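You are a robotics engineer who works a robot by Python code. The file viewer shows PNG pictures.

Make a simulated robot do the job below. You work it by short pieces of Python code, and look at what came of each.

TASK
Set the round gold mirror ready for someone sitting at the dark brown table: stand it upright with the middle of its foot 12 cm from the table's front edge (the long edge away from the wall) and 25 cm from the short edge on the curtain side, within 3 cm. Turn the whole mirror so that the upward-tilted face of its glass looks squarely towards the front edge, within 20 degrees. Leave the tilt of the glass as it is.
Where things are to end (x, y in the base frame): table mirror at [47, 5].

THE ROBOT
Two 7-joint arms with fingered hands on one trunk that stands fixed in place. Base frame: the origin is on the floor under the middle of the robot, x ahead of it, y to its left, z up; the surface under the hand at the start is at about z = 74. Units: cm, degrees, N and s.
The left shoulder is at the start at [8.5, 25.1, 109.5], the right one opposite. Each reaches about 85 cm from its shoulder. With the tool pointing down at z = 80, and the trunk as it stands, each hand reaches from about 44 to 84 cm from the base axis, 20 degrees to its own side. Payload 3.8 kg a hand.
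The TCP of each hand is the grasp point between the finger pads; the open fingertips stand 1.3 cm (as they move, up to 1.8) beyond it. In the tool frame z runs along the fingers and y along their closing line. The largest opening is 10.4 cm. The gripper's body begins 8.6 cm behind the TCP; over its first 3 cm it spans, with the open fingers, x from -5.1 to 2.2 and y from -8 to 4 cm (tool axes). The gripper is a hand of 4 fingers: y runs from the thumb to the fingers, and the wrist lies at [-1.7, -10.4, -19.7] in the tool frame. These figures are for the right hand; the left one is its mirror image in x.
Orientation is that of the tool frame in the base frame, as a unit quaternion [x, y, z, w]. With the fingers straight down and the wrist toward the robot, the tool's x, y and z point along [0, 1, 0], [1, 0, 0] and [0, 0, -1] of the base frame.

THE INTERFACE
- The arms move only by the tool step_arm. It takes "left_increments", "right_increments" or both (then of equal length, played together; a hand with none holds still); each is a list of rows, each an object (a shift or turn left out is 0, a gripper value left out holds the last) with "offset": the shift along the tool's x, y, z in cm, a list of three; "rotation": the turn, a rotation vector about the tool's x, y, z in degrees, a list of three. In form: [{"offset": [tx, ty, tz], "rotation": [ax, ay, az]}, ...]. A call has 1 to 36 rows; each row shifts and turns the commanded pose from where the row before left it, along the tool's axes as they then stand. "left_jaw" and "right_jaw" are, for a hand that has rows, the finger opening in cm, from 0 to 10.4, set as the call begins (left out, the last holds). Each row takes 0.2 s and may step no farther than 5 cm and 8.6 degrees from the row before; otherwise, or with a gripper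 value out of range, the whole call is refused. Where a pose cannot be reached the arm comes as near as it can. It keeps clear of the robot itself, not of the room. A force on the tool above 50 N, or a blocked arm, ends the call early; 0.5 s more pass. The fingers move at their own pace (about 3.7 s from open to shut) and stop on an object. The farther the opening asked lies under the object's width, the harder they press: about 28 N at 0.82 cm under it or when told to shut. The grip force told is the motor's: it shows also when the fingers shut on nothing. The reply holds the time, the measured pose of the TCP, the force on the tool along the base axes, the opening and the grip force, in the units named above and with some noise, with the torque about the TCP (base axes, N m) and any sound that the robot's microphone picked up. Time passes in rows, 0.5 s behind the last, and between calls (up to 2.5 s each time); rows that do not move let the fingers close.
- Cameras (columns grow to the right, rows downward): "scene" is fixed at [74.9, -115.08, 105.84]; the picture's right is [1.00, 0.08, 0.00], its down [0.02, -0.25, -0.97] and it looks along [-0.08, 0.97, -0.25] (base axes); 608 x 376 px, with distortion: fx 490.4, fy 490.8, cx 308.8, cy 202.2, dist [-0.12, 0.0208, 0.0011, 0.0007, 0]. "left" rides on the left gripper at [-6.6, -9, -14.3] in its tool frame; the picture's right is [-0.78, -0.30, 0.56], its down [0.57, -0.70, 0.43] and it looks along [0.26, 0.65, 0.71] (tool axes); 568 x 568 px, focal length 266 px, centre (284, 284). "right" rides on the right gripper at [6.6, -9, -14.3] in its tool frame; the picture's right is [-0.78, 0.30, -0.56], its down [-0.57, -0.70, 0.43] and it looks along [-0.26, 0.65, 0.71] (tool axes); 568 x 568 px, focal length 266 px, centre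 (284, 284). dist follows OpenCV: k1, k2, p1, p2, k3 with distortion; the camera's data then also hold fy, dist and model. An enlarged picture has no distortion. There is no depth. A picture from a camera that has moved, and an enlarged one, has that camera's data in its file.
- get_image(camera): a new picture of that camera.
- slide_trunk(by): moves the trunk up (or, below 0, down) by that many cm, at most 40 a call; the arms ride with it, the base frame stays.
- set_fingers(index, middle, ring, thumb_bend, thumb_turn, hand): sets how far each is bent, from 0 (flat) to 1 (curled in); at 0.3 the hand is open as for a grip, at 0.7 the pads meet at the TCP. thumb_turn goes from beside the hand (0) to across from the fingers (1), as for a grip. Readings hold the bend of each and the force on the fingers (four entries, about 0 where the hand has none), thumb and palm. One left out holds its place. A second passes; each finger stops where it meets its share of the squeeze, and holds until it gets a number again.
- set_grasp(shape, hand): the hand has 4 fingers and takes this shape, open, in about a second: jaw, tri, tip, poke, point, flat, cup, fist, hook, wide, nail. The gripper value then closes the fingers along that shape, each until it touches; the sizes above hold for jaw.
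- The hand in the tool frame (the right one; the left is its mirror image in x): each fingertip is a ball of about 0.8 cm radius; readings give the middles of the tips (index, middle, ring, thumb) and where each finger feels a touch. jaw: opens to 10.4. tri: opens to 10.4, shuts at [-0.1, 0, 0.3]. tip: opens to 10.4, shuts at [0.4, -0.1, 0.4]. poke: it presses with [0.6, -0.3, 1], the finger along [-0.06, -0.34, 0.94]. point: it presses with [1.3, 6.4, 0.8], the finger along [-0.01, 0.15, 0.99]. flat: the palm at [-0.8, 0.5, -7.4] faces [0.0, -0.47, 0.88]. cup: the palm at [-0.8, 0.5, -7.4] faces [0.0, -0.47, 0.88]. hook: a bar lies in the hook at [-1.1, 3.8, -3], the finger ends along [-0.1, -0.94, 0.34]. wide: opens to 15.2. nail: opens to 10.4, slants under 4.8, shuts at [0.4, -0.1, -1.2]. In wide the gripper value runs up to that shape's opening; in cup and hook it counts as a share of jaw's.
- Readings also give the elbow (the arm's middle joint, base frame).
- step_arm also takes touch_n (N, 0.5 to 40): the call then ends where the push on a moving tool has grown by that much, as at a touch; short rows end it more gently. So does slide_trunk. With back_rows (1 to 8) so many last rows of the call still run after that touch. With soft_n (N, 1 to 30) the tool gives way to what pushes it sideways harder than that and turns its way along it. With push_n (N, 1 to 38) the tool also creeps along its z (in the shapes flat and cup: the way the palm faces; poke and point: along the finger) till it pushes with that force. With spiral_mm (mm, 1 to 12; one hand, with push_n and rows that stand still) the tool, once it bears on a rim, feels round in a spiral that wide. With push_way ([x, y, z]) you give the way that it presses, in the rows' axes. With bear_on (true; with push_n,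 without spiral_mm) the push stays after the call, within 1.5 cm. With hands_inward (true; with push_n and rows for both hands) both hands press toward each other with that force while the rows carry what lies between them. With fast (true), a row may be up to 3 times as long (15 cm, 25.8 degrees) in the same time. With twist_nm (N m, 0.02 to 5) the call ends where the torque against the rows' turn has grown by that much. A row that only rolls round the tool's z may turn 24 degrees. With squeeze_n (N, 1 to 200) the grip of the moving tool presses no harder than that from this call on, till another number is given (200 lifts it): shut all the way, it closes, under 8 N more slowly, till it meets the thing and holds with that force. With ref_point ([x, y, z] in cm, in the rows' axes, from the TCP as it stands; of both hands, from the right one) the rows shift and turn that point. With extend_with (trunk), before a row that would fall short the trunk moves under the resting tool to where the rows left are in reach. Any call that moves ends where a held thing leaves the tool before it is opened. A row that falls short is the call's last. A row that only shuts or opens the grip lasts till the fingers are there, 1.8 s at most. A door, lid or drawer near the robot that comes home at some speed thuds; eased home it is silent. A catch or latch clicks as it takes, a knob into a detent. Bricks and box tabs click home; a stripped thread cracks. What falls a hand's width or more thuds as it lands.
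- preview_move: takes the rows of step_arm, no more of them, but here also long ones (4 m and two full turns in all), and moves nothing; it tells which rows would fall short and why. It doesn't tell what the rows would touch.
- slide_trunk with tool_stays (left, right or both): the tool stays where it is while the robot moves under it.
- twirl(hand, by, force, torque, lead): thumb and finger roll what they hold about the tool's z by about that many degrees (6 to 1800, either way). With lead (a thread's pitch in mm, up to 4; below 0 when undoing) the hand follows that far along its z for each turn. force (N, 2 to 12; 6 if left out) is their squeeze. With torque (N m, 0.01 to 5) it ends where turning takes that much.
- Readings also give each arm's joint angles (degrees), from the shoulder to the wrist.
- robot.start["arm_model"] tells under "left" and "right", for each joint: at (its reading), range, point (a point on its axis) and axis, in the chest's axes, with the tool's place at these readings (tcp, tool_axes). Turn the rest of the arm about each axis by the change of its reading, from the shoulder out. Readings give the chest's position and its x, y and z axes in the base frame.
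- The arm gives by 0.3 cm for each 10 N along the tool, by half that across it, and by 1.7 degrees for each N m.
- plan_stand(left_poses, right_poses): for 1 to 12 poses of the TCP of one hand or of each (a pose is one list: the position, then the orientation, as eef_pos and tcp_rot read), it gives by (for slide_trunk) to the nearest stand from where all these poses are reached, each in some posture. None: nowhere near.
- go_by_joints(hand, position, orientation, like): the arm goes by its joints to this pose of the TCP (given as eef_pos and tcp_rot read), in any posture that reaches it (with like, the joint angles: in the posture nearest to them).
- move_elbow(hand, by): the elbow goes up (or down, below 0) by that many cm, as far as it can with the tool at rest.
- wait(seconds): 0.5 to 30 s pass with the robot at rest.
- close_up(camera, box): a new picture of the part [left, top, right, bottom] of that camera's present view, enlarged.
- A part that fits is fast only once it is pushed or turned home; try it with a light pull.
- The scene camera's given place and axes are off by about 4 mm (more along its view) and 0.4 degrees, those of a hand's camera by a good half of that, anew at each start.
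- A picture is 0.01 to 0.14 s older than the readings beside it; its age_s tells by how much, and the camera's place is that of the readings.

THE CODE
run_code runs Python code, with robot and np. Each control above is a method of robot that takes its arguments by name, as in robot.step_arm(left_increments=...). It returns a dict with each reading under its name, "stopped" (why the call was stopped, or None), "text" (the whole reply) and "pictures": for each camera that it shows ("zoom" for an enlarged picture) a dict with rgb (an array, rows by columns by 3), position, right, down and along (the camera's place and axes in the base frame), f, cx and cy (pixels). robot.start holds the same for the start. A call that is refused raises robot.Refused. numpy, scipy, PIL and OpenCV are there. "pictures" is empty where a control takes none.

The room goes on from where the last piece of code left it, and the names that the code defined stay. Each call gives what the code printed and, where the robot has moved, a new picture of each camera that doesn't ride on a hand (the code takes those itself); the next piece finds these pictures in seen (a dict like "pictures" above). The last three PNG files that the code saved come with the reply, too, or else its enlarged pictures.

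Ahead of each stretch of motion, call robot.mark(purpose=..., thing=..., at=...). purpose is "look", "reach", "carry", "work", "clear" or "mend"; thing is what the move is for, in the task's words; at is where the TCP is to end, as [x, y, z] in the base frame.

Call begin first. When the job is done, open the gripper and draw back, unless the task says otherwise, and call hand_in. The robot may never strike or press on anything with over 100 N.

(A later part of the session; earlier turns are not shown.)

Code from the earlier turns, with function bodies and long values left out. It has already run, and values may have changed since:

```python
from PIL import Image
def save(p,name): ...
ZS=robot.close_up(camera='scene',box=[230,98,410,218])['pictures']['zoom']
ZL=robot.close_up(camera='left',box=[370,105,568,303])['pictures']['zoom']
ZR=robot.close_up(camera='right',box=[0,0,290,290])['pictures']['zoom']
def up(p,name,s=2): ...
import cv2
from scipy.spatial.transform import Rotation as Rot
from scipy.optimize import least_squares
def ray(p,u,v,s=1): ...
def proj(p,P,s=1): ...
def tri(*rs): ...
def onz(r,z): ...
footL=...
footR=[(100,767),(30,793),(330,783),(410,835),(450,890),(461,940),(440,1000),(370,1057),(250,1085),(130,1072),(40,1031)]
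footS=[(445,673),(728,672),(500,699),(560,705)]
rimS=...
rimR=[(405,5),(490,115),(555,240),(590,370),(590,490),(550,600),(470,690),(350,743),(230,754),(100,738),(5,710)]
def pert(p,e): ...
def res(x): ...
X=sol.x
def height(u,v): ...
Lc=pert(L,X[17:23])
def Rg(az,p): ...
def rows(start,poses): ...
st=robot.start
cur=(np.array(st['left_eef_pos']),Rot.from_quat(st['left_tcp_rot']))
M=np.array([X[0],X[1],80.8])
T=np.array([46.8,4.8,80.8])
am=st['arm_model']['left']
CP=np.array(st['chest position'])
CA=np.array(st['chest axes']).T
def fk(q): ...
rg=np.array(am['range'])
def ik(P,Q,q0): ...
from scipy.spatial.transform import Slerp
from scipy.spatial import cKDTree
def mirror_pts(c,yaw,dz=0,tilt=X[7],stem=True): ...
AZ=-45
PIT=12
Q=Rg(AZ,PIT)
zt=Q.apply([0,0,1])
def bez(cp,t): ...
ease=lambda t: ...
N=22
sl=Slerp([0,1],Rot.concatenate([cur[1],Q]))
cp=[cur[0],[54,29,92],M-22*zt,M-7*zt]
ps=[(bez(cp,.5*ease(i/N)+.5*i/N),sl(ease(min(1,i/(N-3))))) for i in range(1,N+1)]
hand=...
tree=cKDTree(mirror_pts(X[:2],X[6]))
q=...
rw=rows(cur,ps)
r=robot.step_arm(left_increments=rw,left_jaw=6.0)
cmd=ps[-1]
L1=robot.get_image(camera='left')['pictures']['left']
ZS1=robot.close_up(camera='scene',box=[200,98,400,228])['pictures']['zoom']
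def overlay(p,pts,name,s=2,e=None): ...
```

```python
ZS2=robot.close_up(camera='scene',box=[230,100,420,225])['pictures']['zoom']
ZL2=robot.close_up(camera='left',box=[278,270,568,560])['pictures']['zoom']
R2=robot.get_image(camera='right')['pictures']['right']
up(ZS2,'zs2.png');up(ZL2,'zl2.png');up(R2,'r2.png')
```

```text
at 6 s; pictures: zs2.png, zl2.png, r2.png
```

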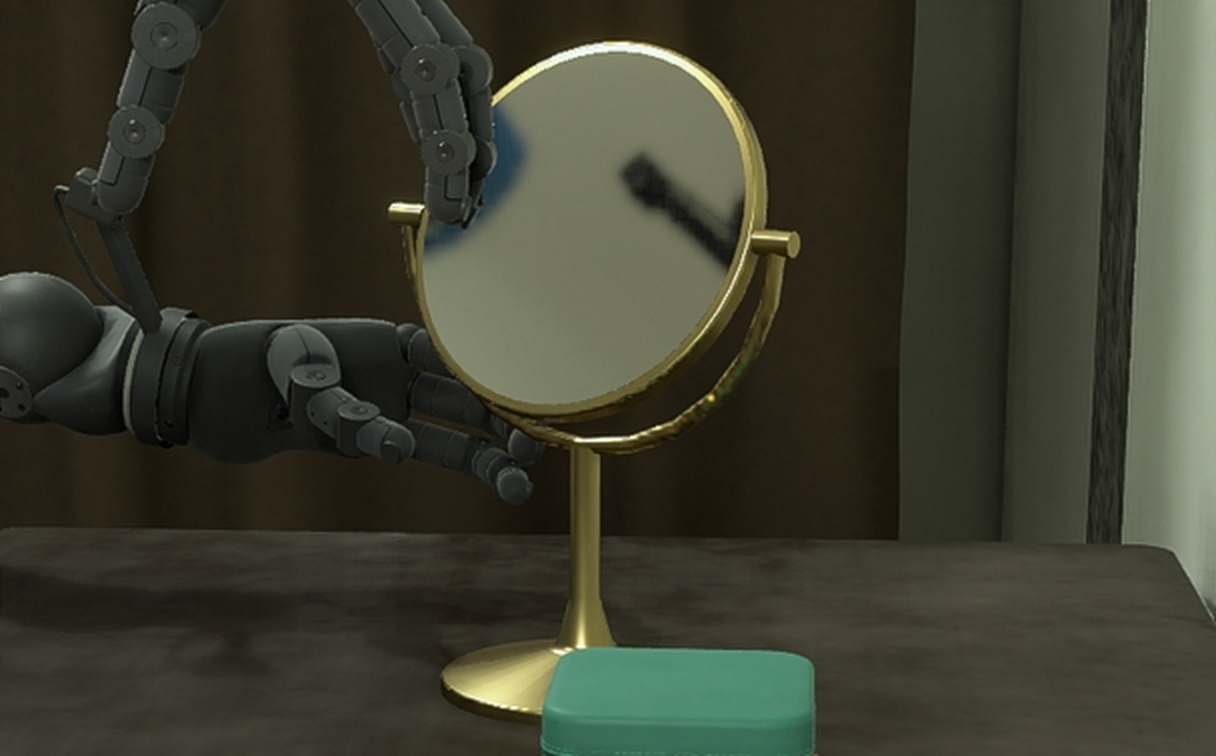

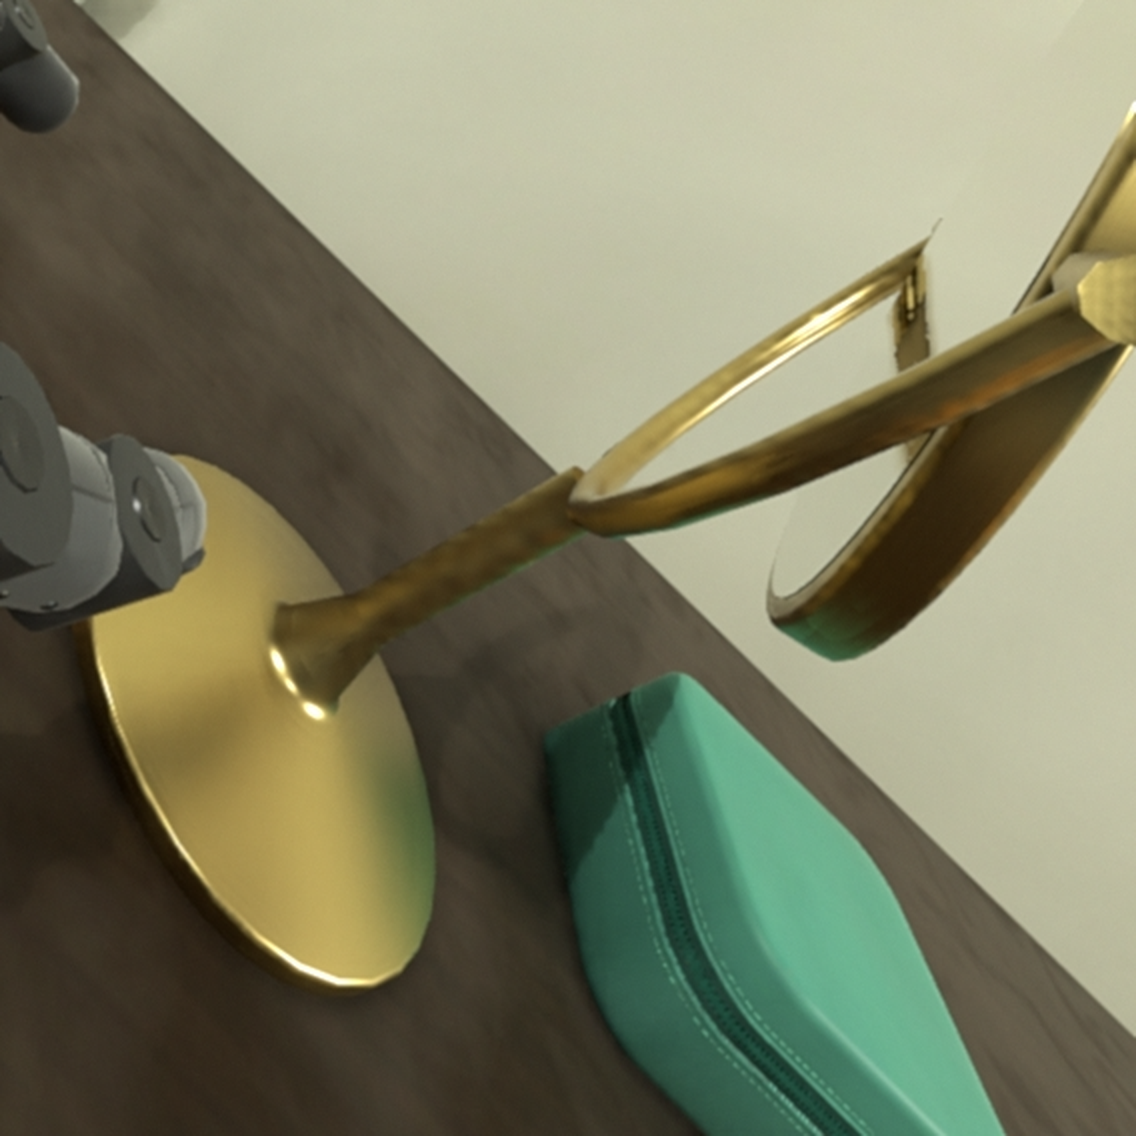

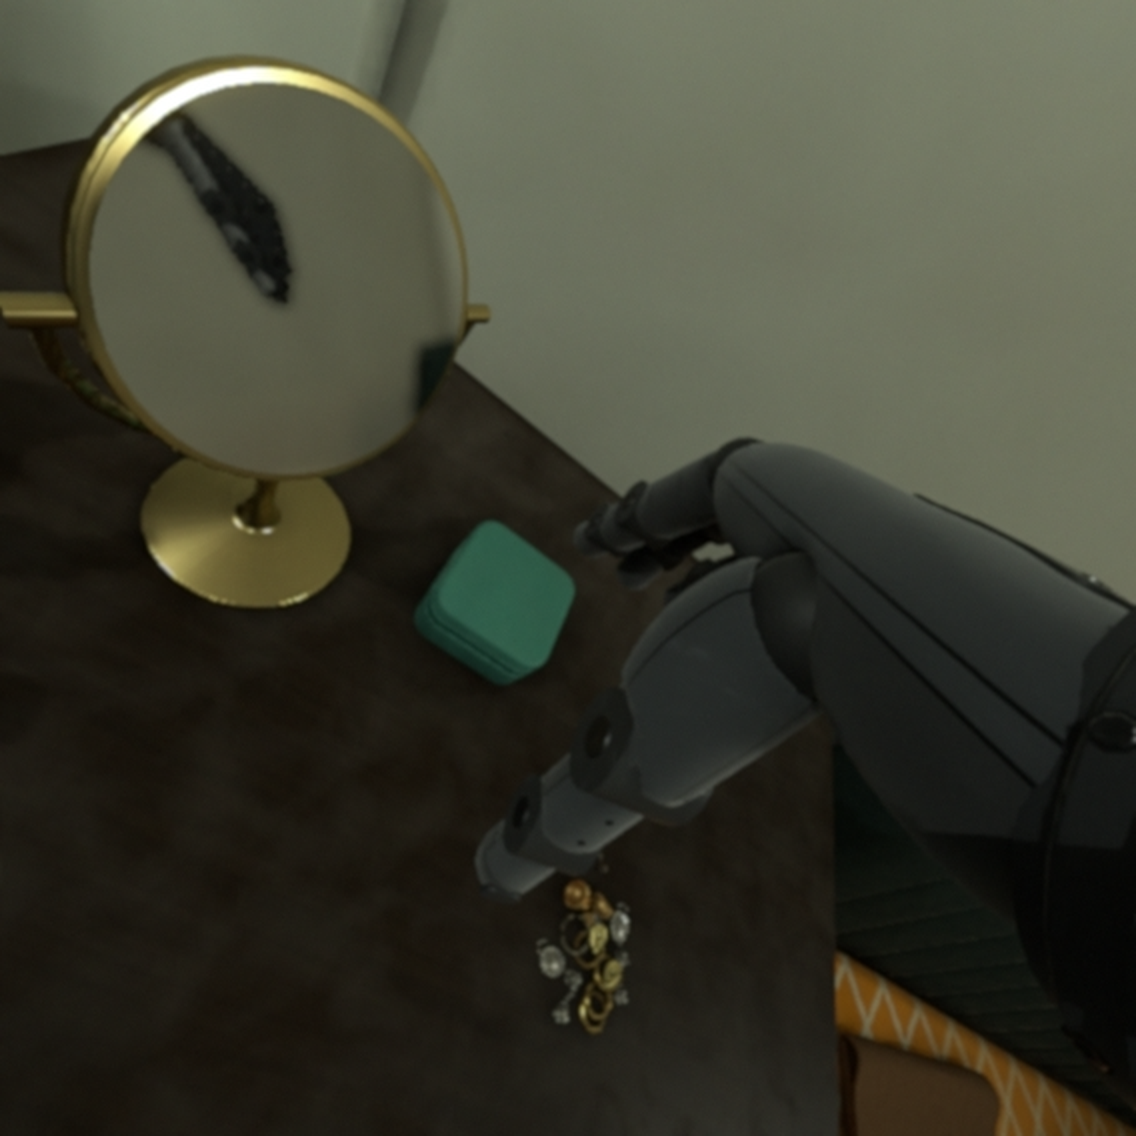

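```python
def pc(p,e):
    A=np.stack([p['right'],p['down'],p['along']],1)
    return pert(p,np.r_[A@e[:3],A@e[3:]])
obs=[ # (state, cam idx, picture, dict)
 (0,0,ZS,dict(foot=footS,rim=rimS,base=(587,641),pr=(789,242),pl=(400,215),stem=[(587,450),(587.5,520)])),
 (0,1,ZL,dict(foot=footL,base=(565,862),pl=(587,822))),
 (0,2,ZR,dict(foot=footR,rim=rimR,base=(229,890),pr=(677,425),stem=[(222,775)])),
 (1,0,ZS2,dict(foot=[(441,680),(490,707)],rim=[(620,52),(700,82),(740,145),(745,210),(728,275),(685,340),(620,389),(555,404),(490,388),(440,330),(423,260),(550,68)],base=(584,646),pr=(793,244),pl=(392,213),stem=[(584,455),(584,560)])),
 (1,1,ZL2,dict(foot=[(200,460),(280,517),(340,585),(400,700),(432,810),(434,890),(410,962),(350,986),(270,947),(190,860),(125,745),(95,650)],base=(310,655),pl=(1120,302),stem=[(565,507),(470,558),(390,605)])),
 (1,2,R2,dict(foot=[(141,520),(152,485),(180,461),(335,493),(351,535),(335,577),(290,603),(240,606),(185,588),(152,555)],rim=[(250,83),(340,100),(420,160),(461,260),(452,345),(405,425),(335,467),(275,474),(190,447),(120,375),(90,270),(108,185),(170,113)],base=(257,514),pr=(488,314),pl=(1,309)))]
def resid(shape,pose,p,d,ci):
    rf,zb,zp,hl,rg_,off,zf=shape;cx,cy,yaw,tilt=pose[:4];o=[]
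    B0=np.array([cx,cy,0.]);a=np.array([np.cos(np.radians(yaw)),np.sin(np.radians(yaw)),0]);Z=np.array([0,0,1.])
    def rr(u,v):
        oo,dd=ray(p,u,v,2)
        if len(pose)>4:
            Rm=Rot.from_rotvec(np.radians([pose[5],pose[6],0])).inv();c=B0+81*Z
            oo=Rm.apply(oo-pose[4]*Z-c)+c;dd=Rm.apply(dd)
        return oo,dd
    C=B0+zp*Z;n=np.array([a[1],-a[0],0])*np.cos(np.radians(tilt))+Z*np.sin(np.radians(tilt));G=C+off*n
    for u,v in d.get('foot',[]): o.append((.4 if ci==0 else 1)*(np.linalg.norm(onz(rr(u,v),zf)[:2]-[cx,cy])-rf)/.08)
    for k,P in(('base',B0+zb*Z),('pr',C+a*hl),('pl',C-a*hl)):
        if k in d: oo,dd=rr(*d[k]);o.extend(np.cross(P-oo,dd)/.1)
    for u,v in d.get('rim',[]):
        oo,dd=rr(u,v);P=oo+dd*((G-oo)@n)/(dd@n);o.append((np.linalg.norm(P-G)-rg_)/.1)
    for u,v in d.get('stem',[]):
        oo,dd=rr(u,v);m=np.cross(dd,Z);o.append((B0-oo)@m/np.linalg.norm(m)/.08)
    return o
def res2(x):
    sh=x[:7];po=x[7:15].reshape(2,4);E=x[15:].reshape(3,6);o=[]
    for si,ci,p,d in obs:o+=resid(sh,po[si],pc(p,E[ci]),d,ci)
    o.append((sh[6]-74.4)/.4);o.extend(E[0]/[.3,.3,.6,.3,.3,.3]);o.extend(E[1:].ravel()/.17)
    return np.array(o)
s2=least_squares(res2,np.r_[6,75.7,92.9,9.55,7.37,.44,74.5,65.7,8.4,-30,25,67,0,-30,25,np.zeros(18)])
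SH=s2.x[:7];PO=s2.x[7:15].reshape(2,4);E=s2.x[15:].reshape(3,6);print(SH,PO,E,s2.cost,len(s2.fun),sep='\n')
def hz(p,u,v,c):
    o,d=ray(p,u,v,2); t=(c-o[:2])@d[:2]/(d[:2]@d[:2]); return o+t*d
print(hz(pc(ZS2,E[0]),584,450,PO[1,:2]),hz(pc(ZS2,E[0]),584,597,PO[1,:2]))
```

```text
[ 6.   75.91 93.02  9.56  7.38  0.42 74.61]
[[ 65.58   8.6  -30.06  25.56]
 [ 67.24   0.86 -30.06  25.32]]
[[-0.31 -0.16 -0.72  0.26 -0.61  0.05]
 [-0.04 -0.06  0.16  0.26 -0.04  0.01]
 [-0.29 -0.01 -0.15 -0.18 -0.3  -0.17]]
34.17384481211071
174
[67.23  0.86 84.11] [67.24  0.86 77.99]
at 6 s; pictures: none, as the robot has not moved
```

```python
M=np.array([PO[1,0],PO[1,1],80.9])
cp=[cmd[0],cmd[0]+[1.0,-4.5,0],M-6*zt,M];N=10
ps=[(bez(cp,.6*ease(i/N)+.4*i/N),Q) for i in range(1,N+1)]
rw=rows(cmd,ps);pv=robot.preview_move(left_increments=rw)['text'];print(pv)
assert 'every row is in reach' in pv
robot.mark(purpose='reach',thing='table mirror',at=[float(v) for v in M])
r=robot.step_arm(left_increments=rw,left_jaw=4.5);cmd=ps[-1]
def show(r): print(r['stopped']);print('\n'.join(l for l in r['text'].split('\n') if not l.startswith('right_') and not l.startswith('chest axes')))
show(r)
X[4]=SH[2];X[10]=SH[6]
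L3=robot.close_up(camera='left',box=[190,190,490,490])['pictures']['zoom']
ZS3=robot.close_up(camera='scene',box=[250,130,400,225])['pictures']['zoom']
mp=np.vstack([mirror_pts(PO[1,:2],PO[1,2]),[r['left_eef_pos']]])
overlay(pc(L3,E[1]),mp,'l3.png');overlay(pc(ZS3,E[0]),mp,'zs3.png')
```

```text
every row is in reach
left fingertips at the last pose, as now bent (base frame): [[70.1, 3.0, 82.1], [69.9, 3.4, 80.0], [69.3, 4.0, 77.9], [64.5, -2.1, 81.1]]
None
t: 8.0
left_eef_pos: [67.07, 0.83, 81.25]
left_tcp_rot: [0.3, 0.719, -0.24, 0.579]
left_contact_force: [-0.1, 0.0, -0.1]
left_torque: [0.04, -0.01, -0.01]
left_grip_width: 4.4
left_grasp_force: 0.0
left_shape: jaw
left_bend: [0.53, 0.53, 0.52, 0.54, 1.0]
left_finger forces: [0.0, 0.0, 0.0, 0.0, 0.1, 0.0]
left_fingertips: [[-0.94, 2.98, 0.37], [1.07, 2.91, 0.4], [3.25, 3.14, -0.01], [-0.02, -3.14, 0.29]]
left_joint angles: [29.4, 2.4, -35.9, 89.3, -39.8, -37.1, 134.6]
left_elbow: [21.38, 24.82, 79.79]
left joints allow a turn about the tool's z of: [40.0, -150.0]
trunk travel left (down, up): [-24.8, 50.8]
chest position: [6.97, -0.18, 109.89]
at 8 s; pictures: scene, l3.png, zs3.png
```

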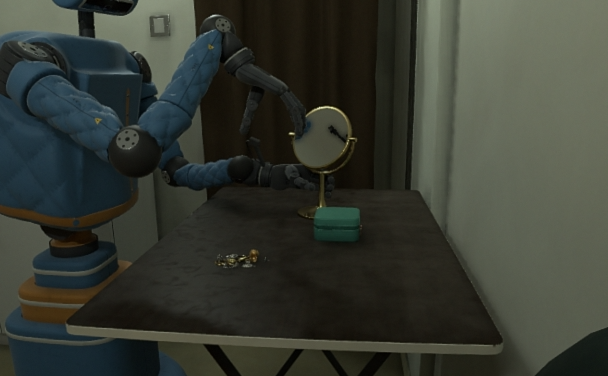

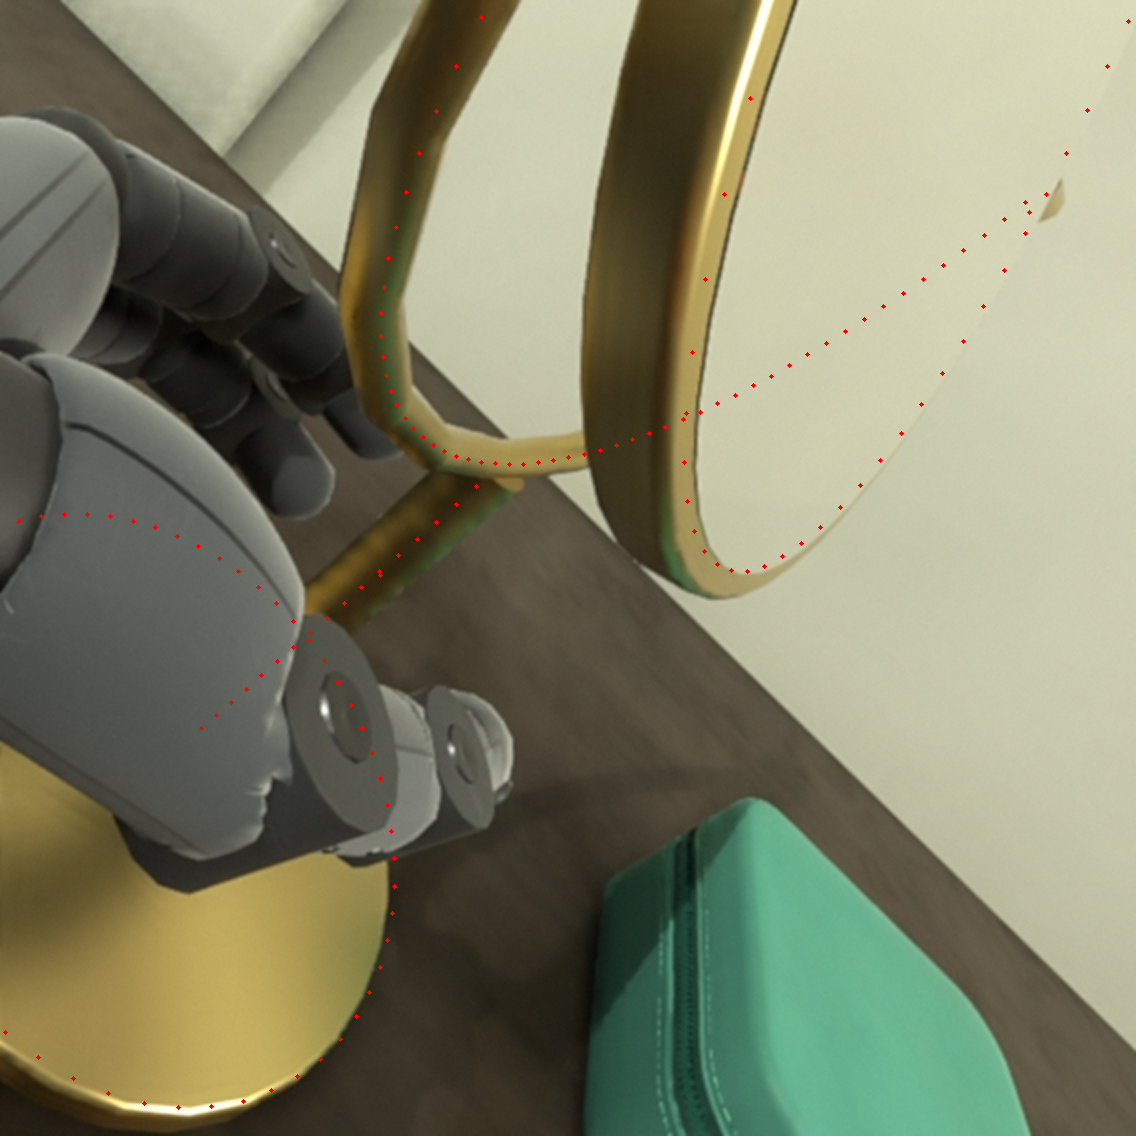

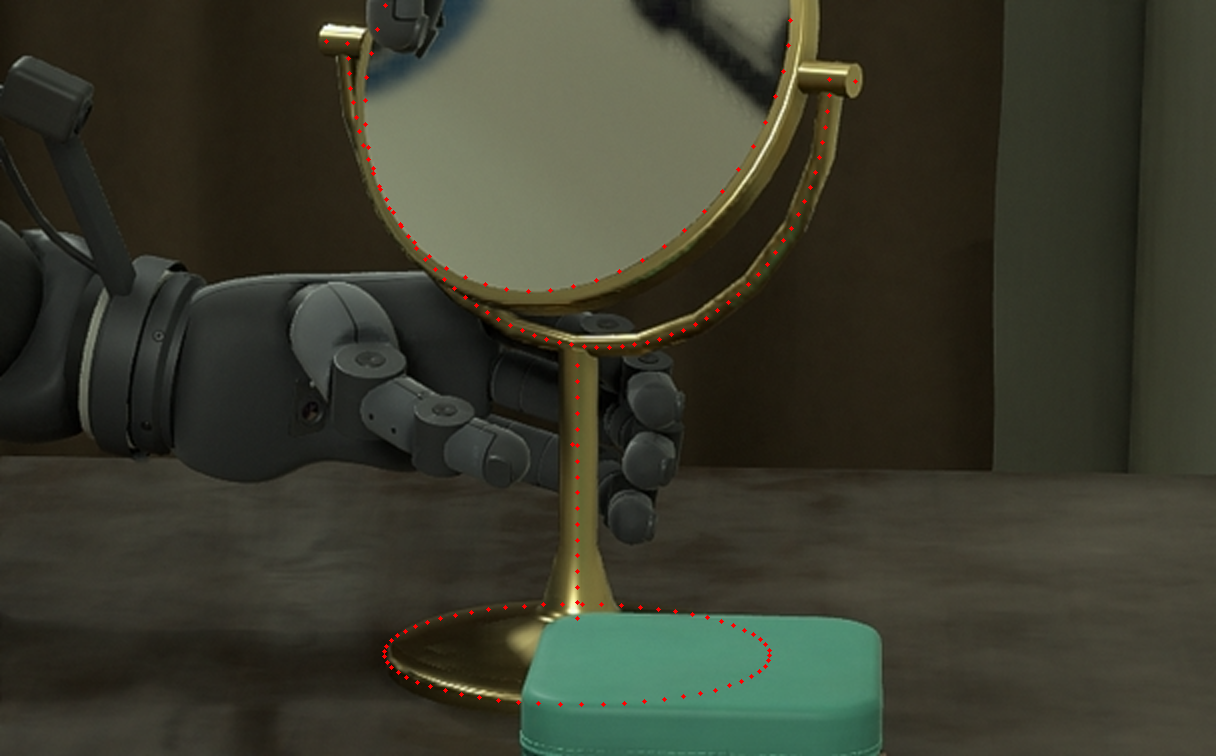

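```python
ps=[(cmd[0]+zt*d,Q) for d in(.12,.25,.25,.25,.25,.25,.25,.25)]
r=robot.step_arm(left_increments=rows(cmd,ps),left_jaw=0);cmd=ps[-1]
show(r);rg0=r
L4=robot.close_up(camera='left',box=[190,190,490,490])['pictures']['zoom']
ZS4=robot.close_up(camera='scene',box=[250,130,400,225])['pictures']['zoom']
overlay(pc(L4,E[1]),mp,'l4.png');overlay(pc(ZS4,E[0]),mp,'zs4.png')
```

```text
None
t: 10.7
left_eef_pos: [67.29, 0.74, 80.99]
left_tcp_rot: [0.298, 0.72, -0.239, 0.58]
left_contact_force: [-0.3, -2.1, -0.3]
left_mean force: [0.23, -0.14, 0.11]
left_torque: [0.22, 0.03, 0.0]
left_grip_width: 0.53
left_grasp_force: 28.3
left_shape: jaw
left_bend: [0.7, 0.67, 0.68, 0.69, 1.0]
left_finger forces: [11.8, 6.9, 6.5, 0.2, 25.1, 0.0]
left_fingertips: [[-0.86, 0.92, 0.26], [1.14, 1.19, 0.3], [2.96, 1.26, 0.05], [0.0, -0.76, 0.21]]
left_touch: [[-0.7, 0.58, -0.09], [1.18, 0.75, 0.1], [3.06, 0.72, 0.18], [0.14, -0.35, -0.09]]
left_joint angles: [29.4, 1.6, -35.5, 88.4, -40.9, -37.0, 135.0]
left_elbow: [21.53, 24.36, 79.85]
left joints allow a turn about the tool's z of: [40.0, -160.0]
trunk travel left (down, up): [-24.8, 50.8]
chest position: [7.02, -0.07, 109.72]
at 11 s; pictures: scene, l4.png, zs4.png
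```

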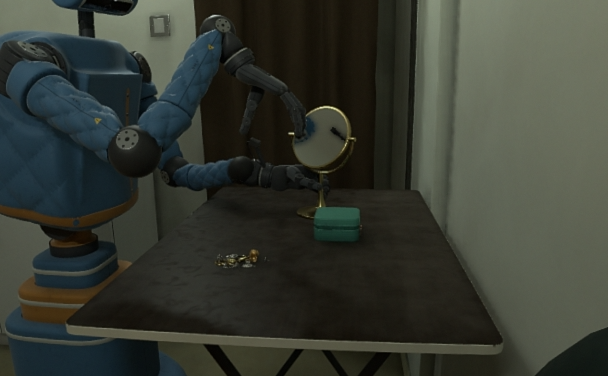

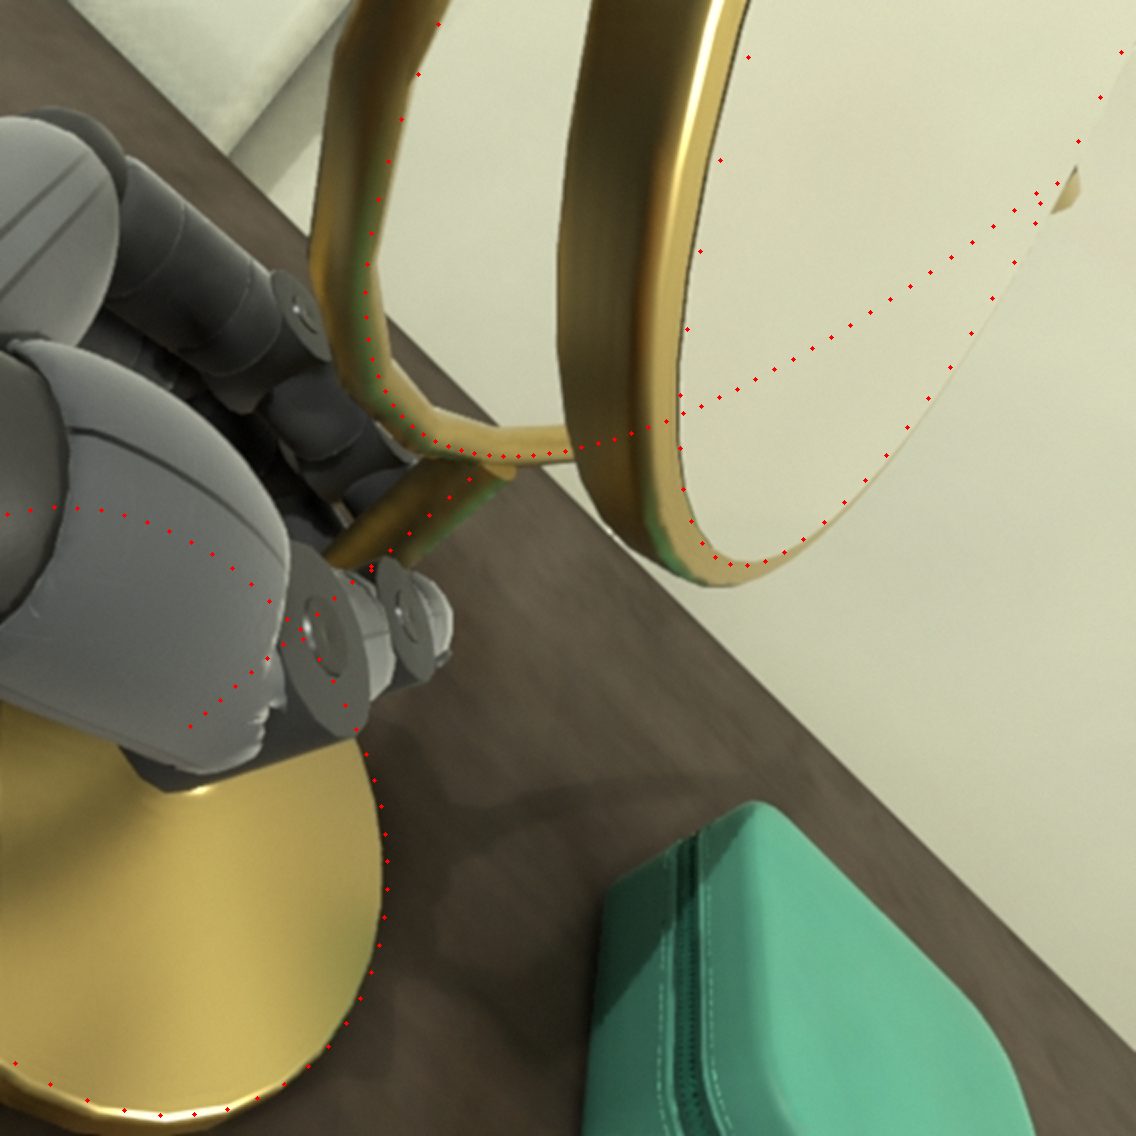

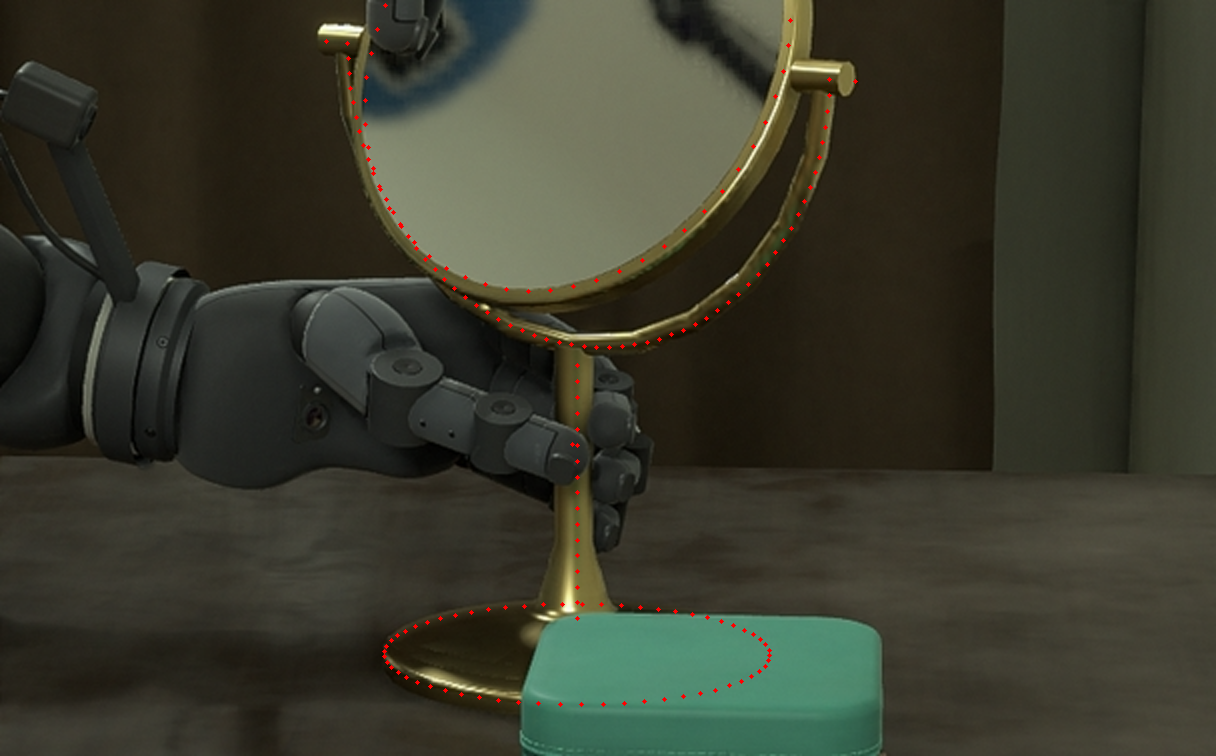

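```python
Q2=Rg(AZ-58,PIT);zt2=Q2.apply([0,0,1])
T=np.array([46.8,4.7,cmd[0][2]]);N=24
ps=[]
for i in range(1,N+1):
    t=i/N;s_=ease(np.clip((t-.1)/.9,0,1));h=2.8*ease(min(1,t/.25))-1.5*ease(np.clip((t-.7)/.3,0,1))
    ps.append((cmd[0]+(T-cmd[0])*s_+[0,0,h],Rg(AZ-58*s_,PIT)))
q=np.array(r['left_joint angles'])
for i,(P,QQ) in enumerate(ps):
    q,e=ik(P,QQ,q)
    if i%4==3: print(P,q.round(),round(e,2),fk(q)[2][3])
rw=rows(cmd,ps);pv=robot.preview_move(left_increments=rw)['text'];print(pv)
assert 'every row is in reach' in pv
robot.mark(purpose='carry',thing='table mirror',at=[float(v) for v in T])
r=robot.step_arm(left_increments=rw);cmd=ps[-1];show(r)
L5=robot.get_image(camera='left')['pictures']['left']
R5=robot.get_image(camera='right')['pictures']['right']
ZS5=robot.close_up(camera='scene',box=[150,90,350,225])['pictures']['zoom']
mp=mirror_pts(r['left_eef_pos'][:2],-90,dz=r['left_eef_pos'][2]-80.99)
overlay(pc(L5,E[1]),mp,'l5.png');overlay(pc(R5,E[2]),mp,'r5.png');overlay(pc(ZS5,E[0]),mp,'zs5.png')
```

```text
[67.09  0.75 82.92] [ 31.   3. -36.  91. -36. -39. 132.] 0.0 [22.26 25.02 80.17]
[63.97  1.36 83.65] [ 31.  13. -40.  99. -23. -36. 128.] 0.0 [21.89 30.48 80.5 ]
[58.81  2.36 83.65] [ 33.  29. -47. 107.  -8. -27. 126.] 0.0 [21.73 38.66 83.21]
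[53.19  3.46 83.65] [ 40.  43. -59. 111.   5. -12. 126.] 0.0 [22.53 45.39 88.48]
[48.66  4.34 83.02] [ 51.  51. -74. 110.   8.   2. 128.] 0.0 [23.8  48.45 93.03]
[46.8   4.7  82.15] [ 55.  53. -80. 109.   8.   9. 129.] 0.0 [24.31 48.95 94.27]
every row is in reach
left fingertips at the last pose, as now bent (base frame): [[47.4, 4.0, 83.1], [47.8, 4.4, 81.2], [47.9, 5.0, 79.4], [45.8, 4.7, 82.3]]
stopped in row 5 (left hand): the held thing left the tool; the commanded pose is now the measured one
t: 12.3
left_eef_pos: [66.78, 0.77, 82.89]
left_tcp_rot: [0.304, 0.715, -0.247, 0.579]
left_contact_force: [0.4, 0.1, -5.3]
left_torque: [-0.12, -0.1, 0.01]
left_grip_width: 0.14
left_grasp_force: 27.6
left_shape: jaw
left_bend: [0.71, 0.71, 0.71, 0.74, 1.0]
left_finger forces: [0.0, 0.0, 0.7, 0.1, 2.0, 1.4]
left_fingertips: [[-0.71, 0.63, 0.35], [1.14, 0.6, 0.17], [2.94, 0.57, -0.18], [0.07, -0.02, -0.07]]
left_touch: [-, -, [3.21, 0.83, -1.05], [0.14, -0.17, -2.16]]
left_joint angles: [30.5, 4.0, -37.0, 92.7, -35.8, -39.7, 132.4]
left_elbow: [21.97, 25.64, 79.96]
left joints allow a turn about the tool's z of: [30.0, -150.0]
trunk travel left (down, up): [-24.8, 50.8]
chest position: [7.19, -0.01, 109.61]
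stopped in row 5 (left hand): the held thing left the tool; the commanded pose is now the measured one
at 12 s; pictures: scene, l5.png, r5.png, zs5.png
```

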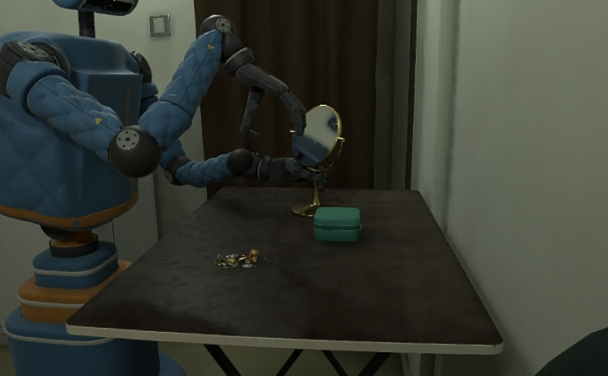

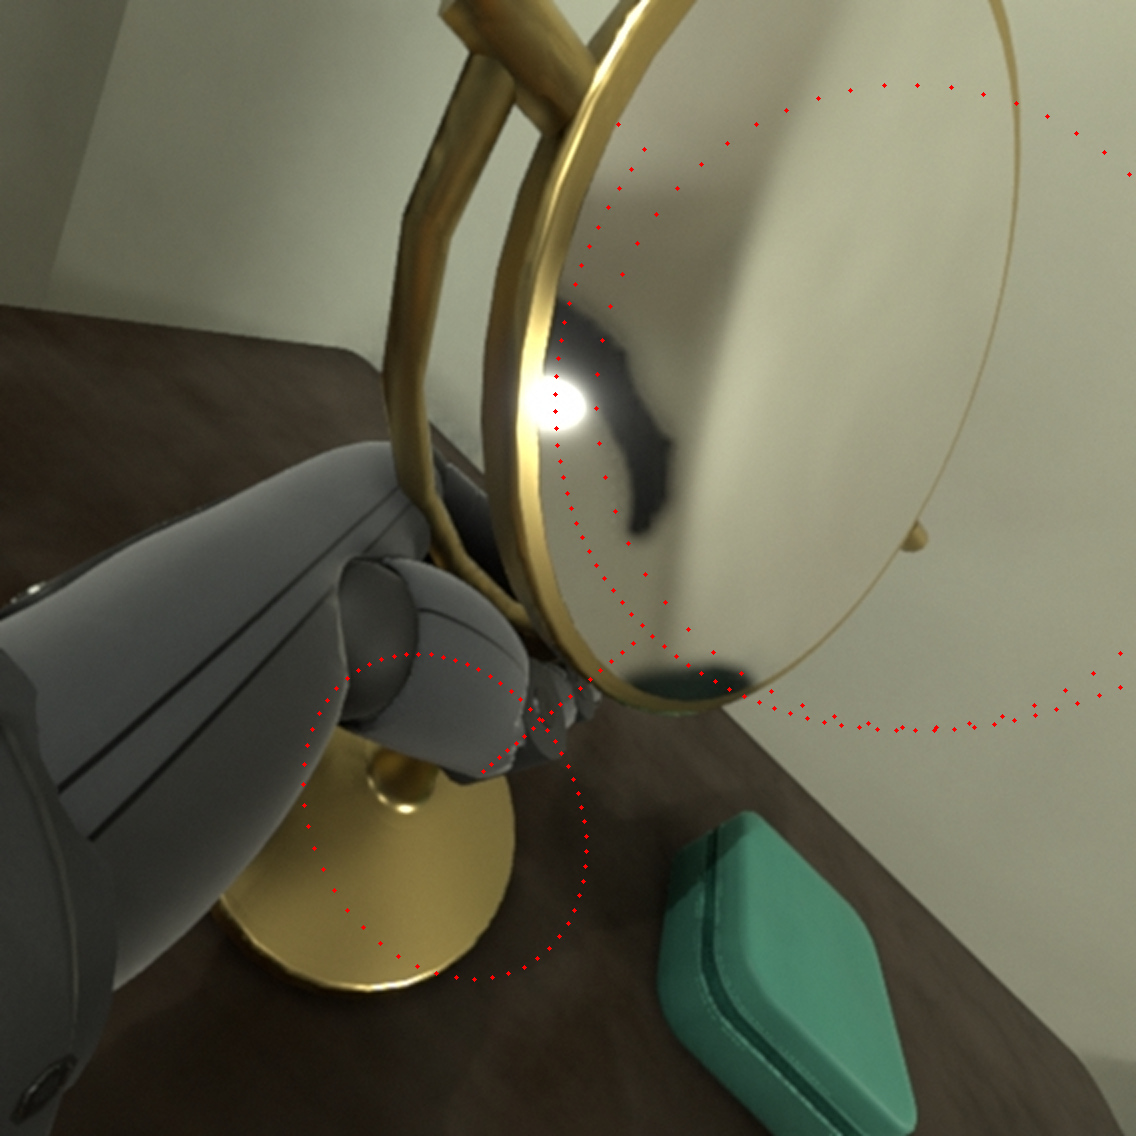

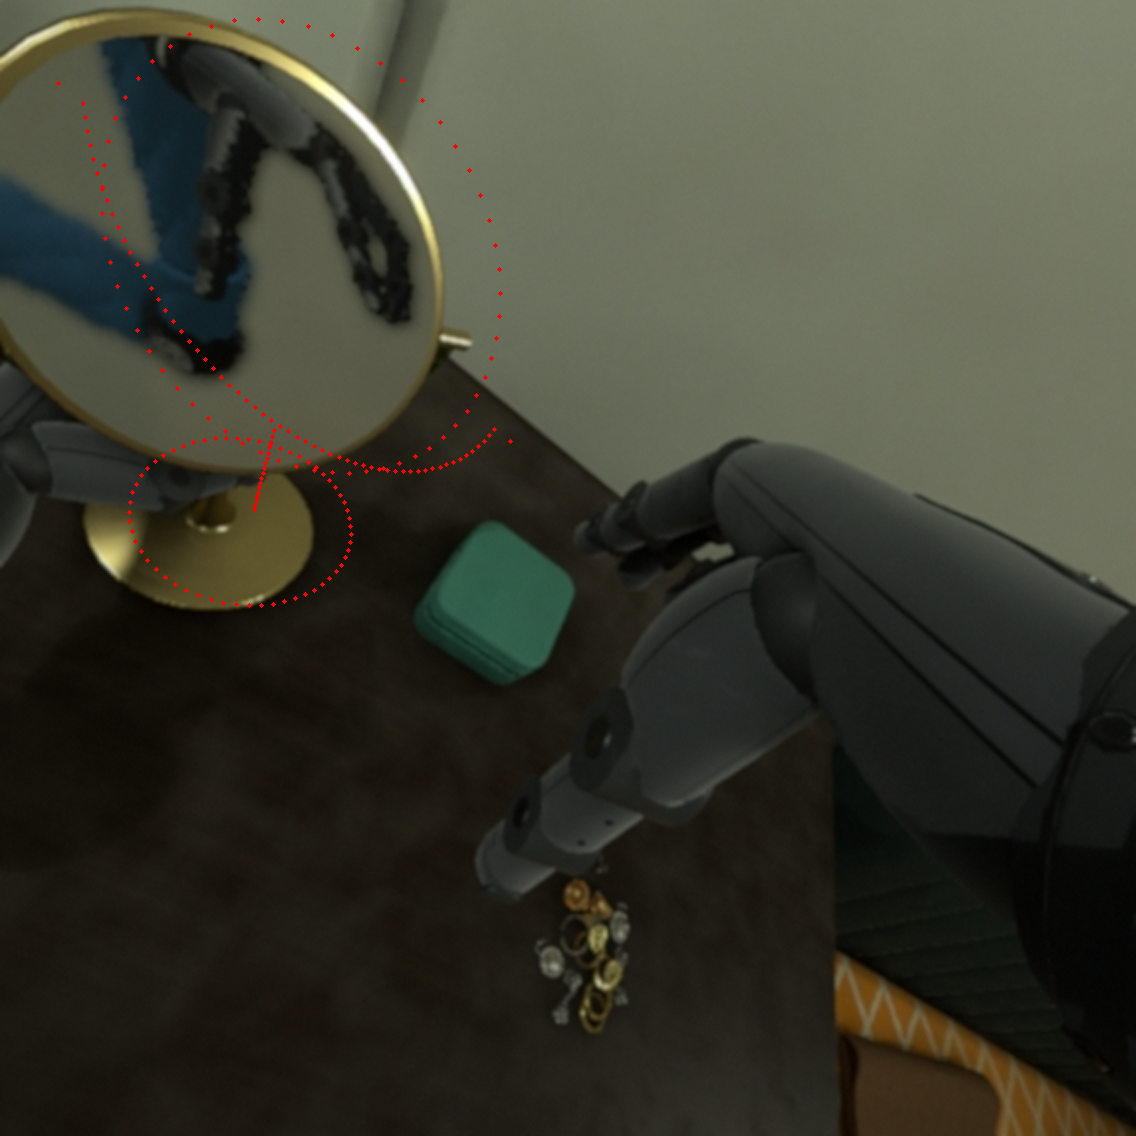

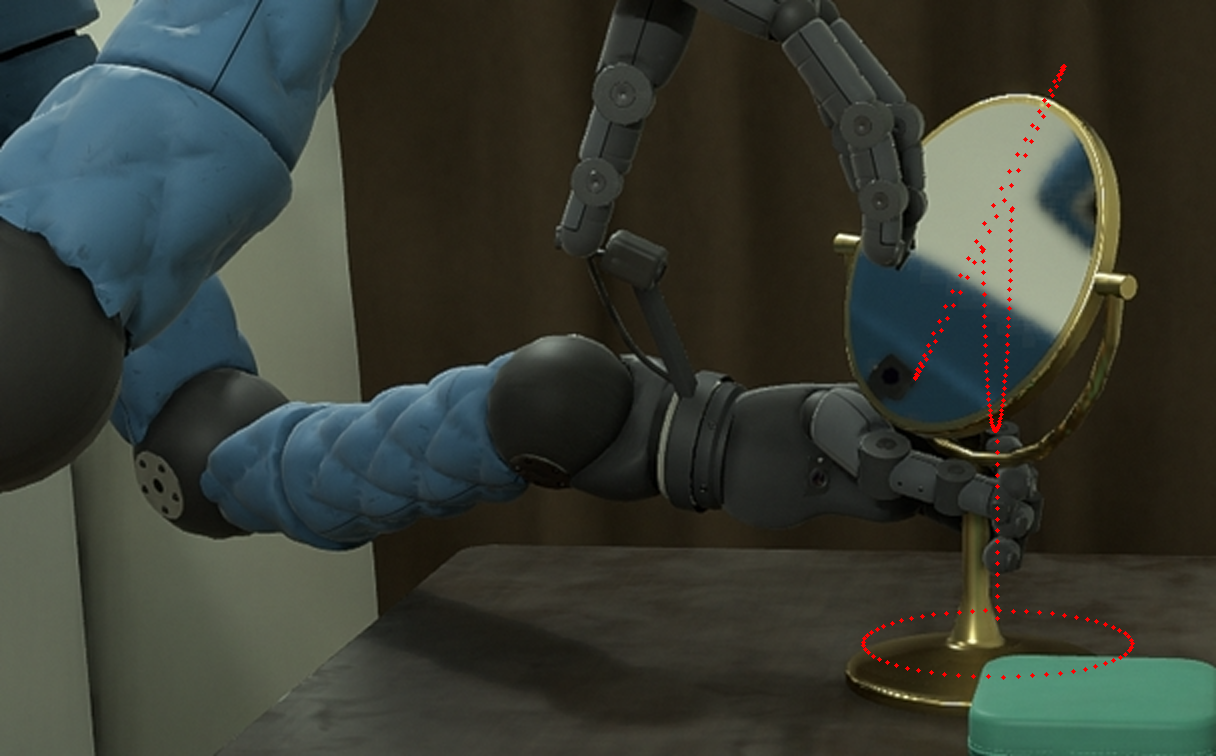

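```python
L6=robot.get_image(camera='left')['pictures']['left']
g=robot.close_up(camera='right',box=[0,0,320,320]);R6=g['pictures']['zoom']
g=robot.close_up(camera='scene',box=[225,98,415,222]);ZS6=g['pictures']['zoom']
print(g['text'])
up(L6,'l6.png');up(R6,'r6.png');up(ZS6,'zs6.png')
```

```text
3.01 times; it has an f, cx and cy of its own
at 12 s; pictures: l6.png, r6.png, zs6.png
```

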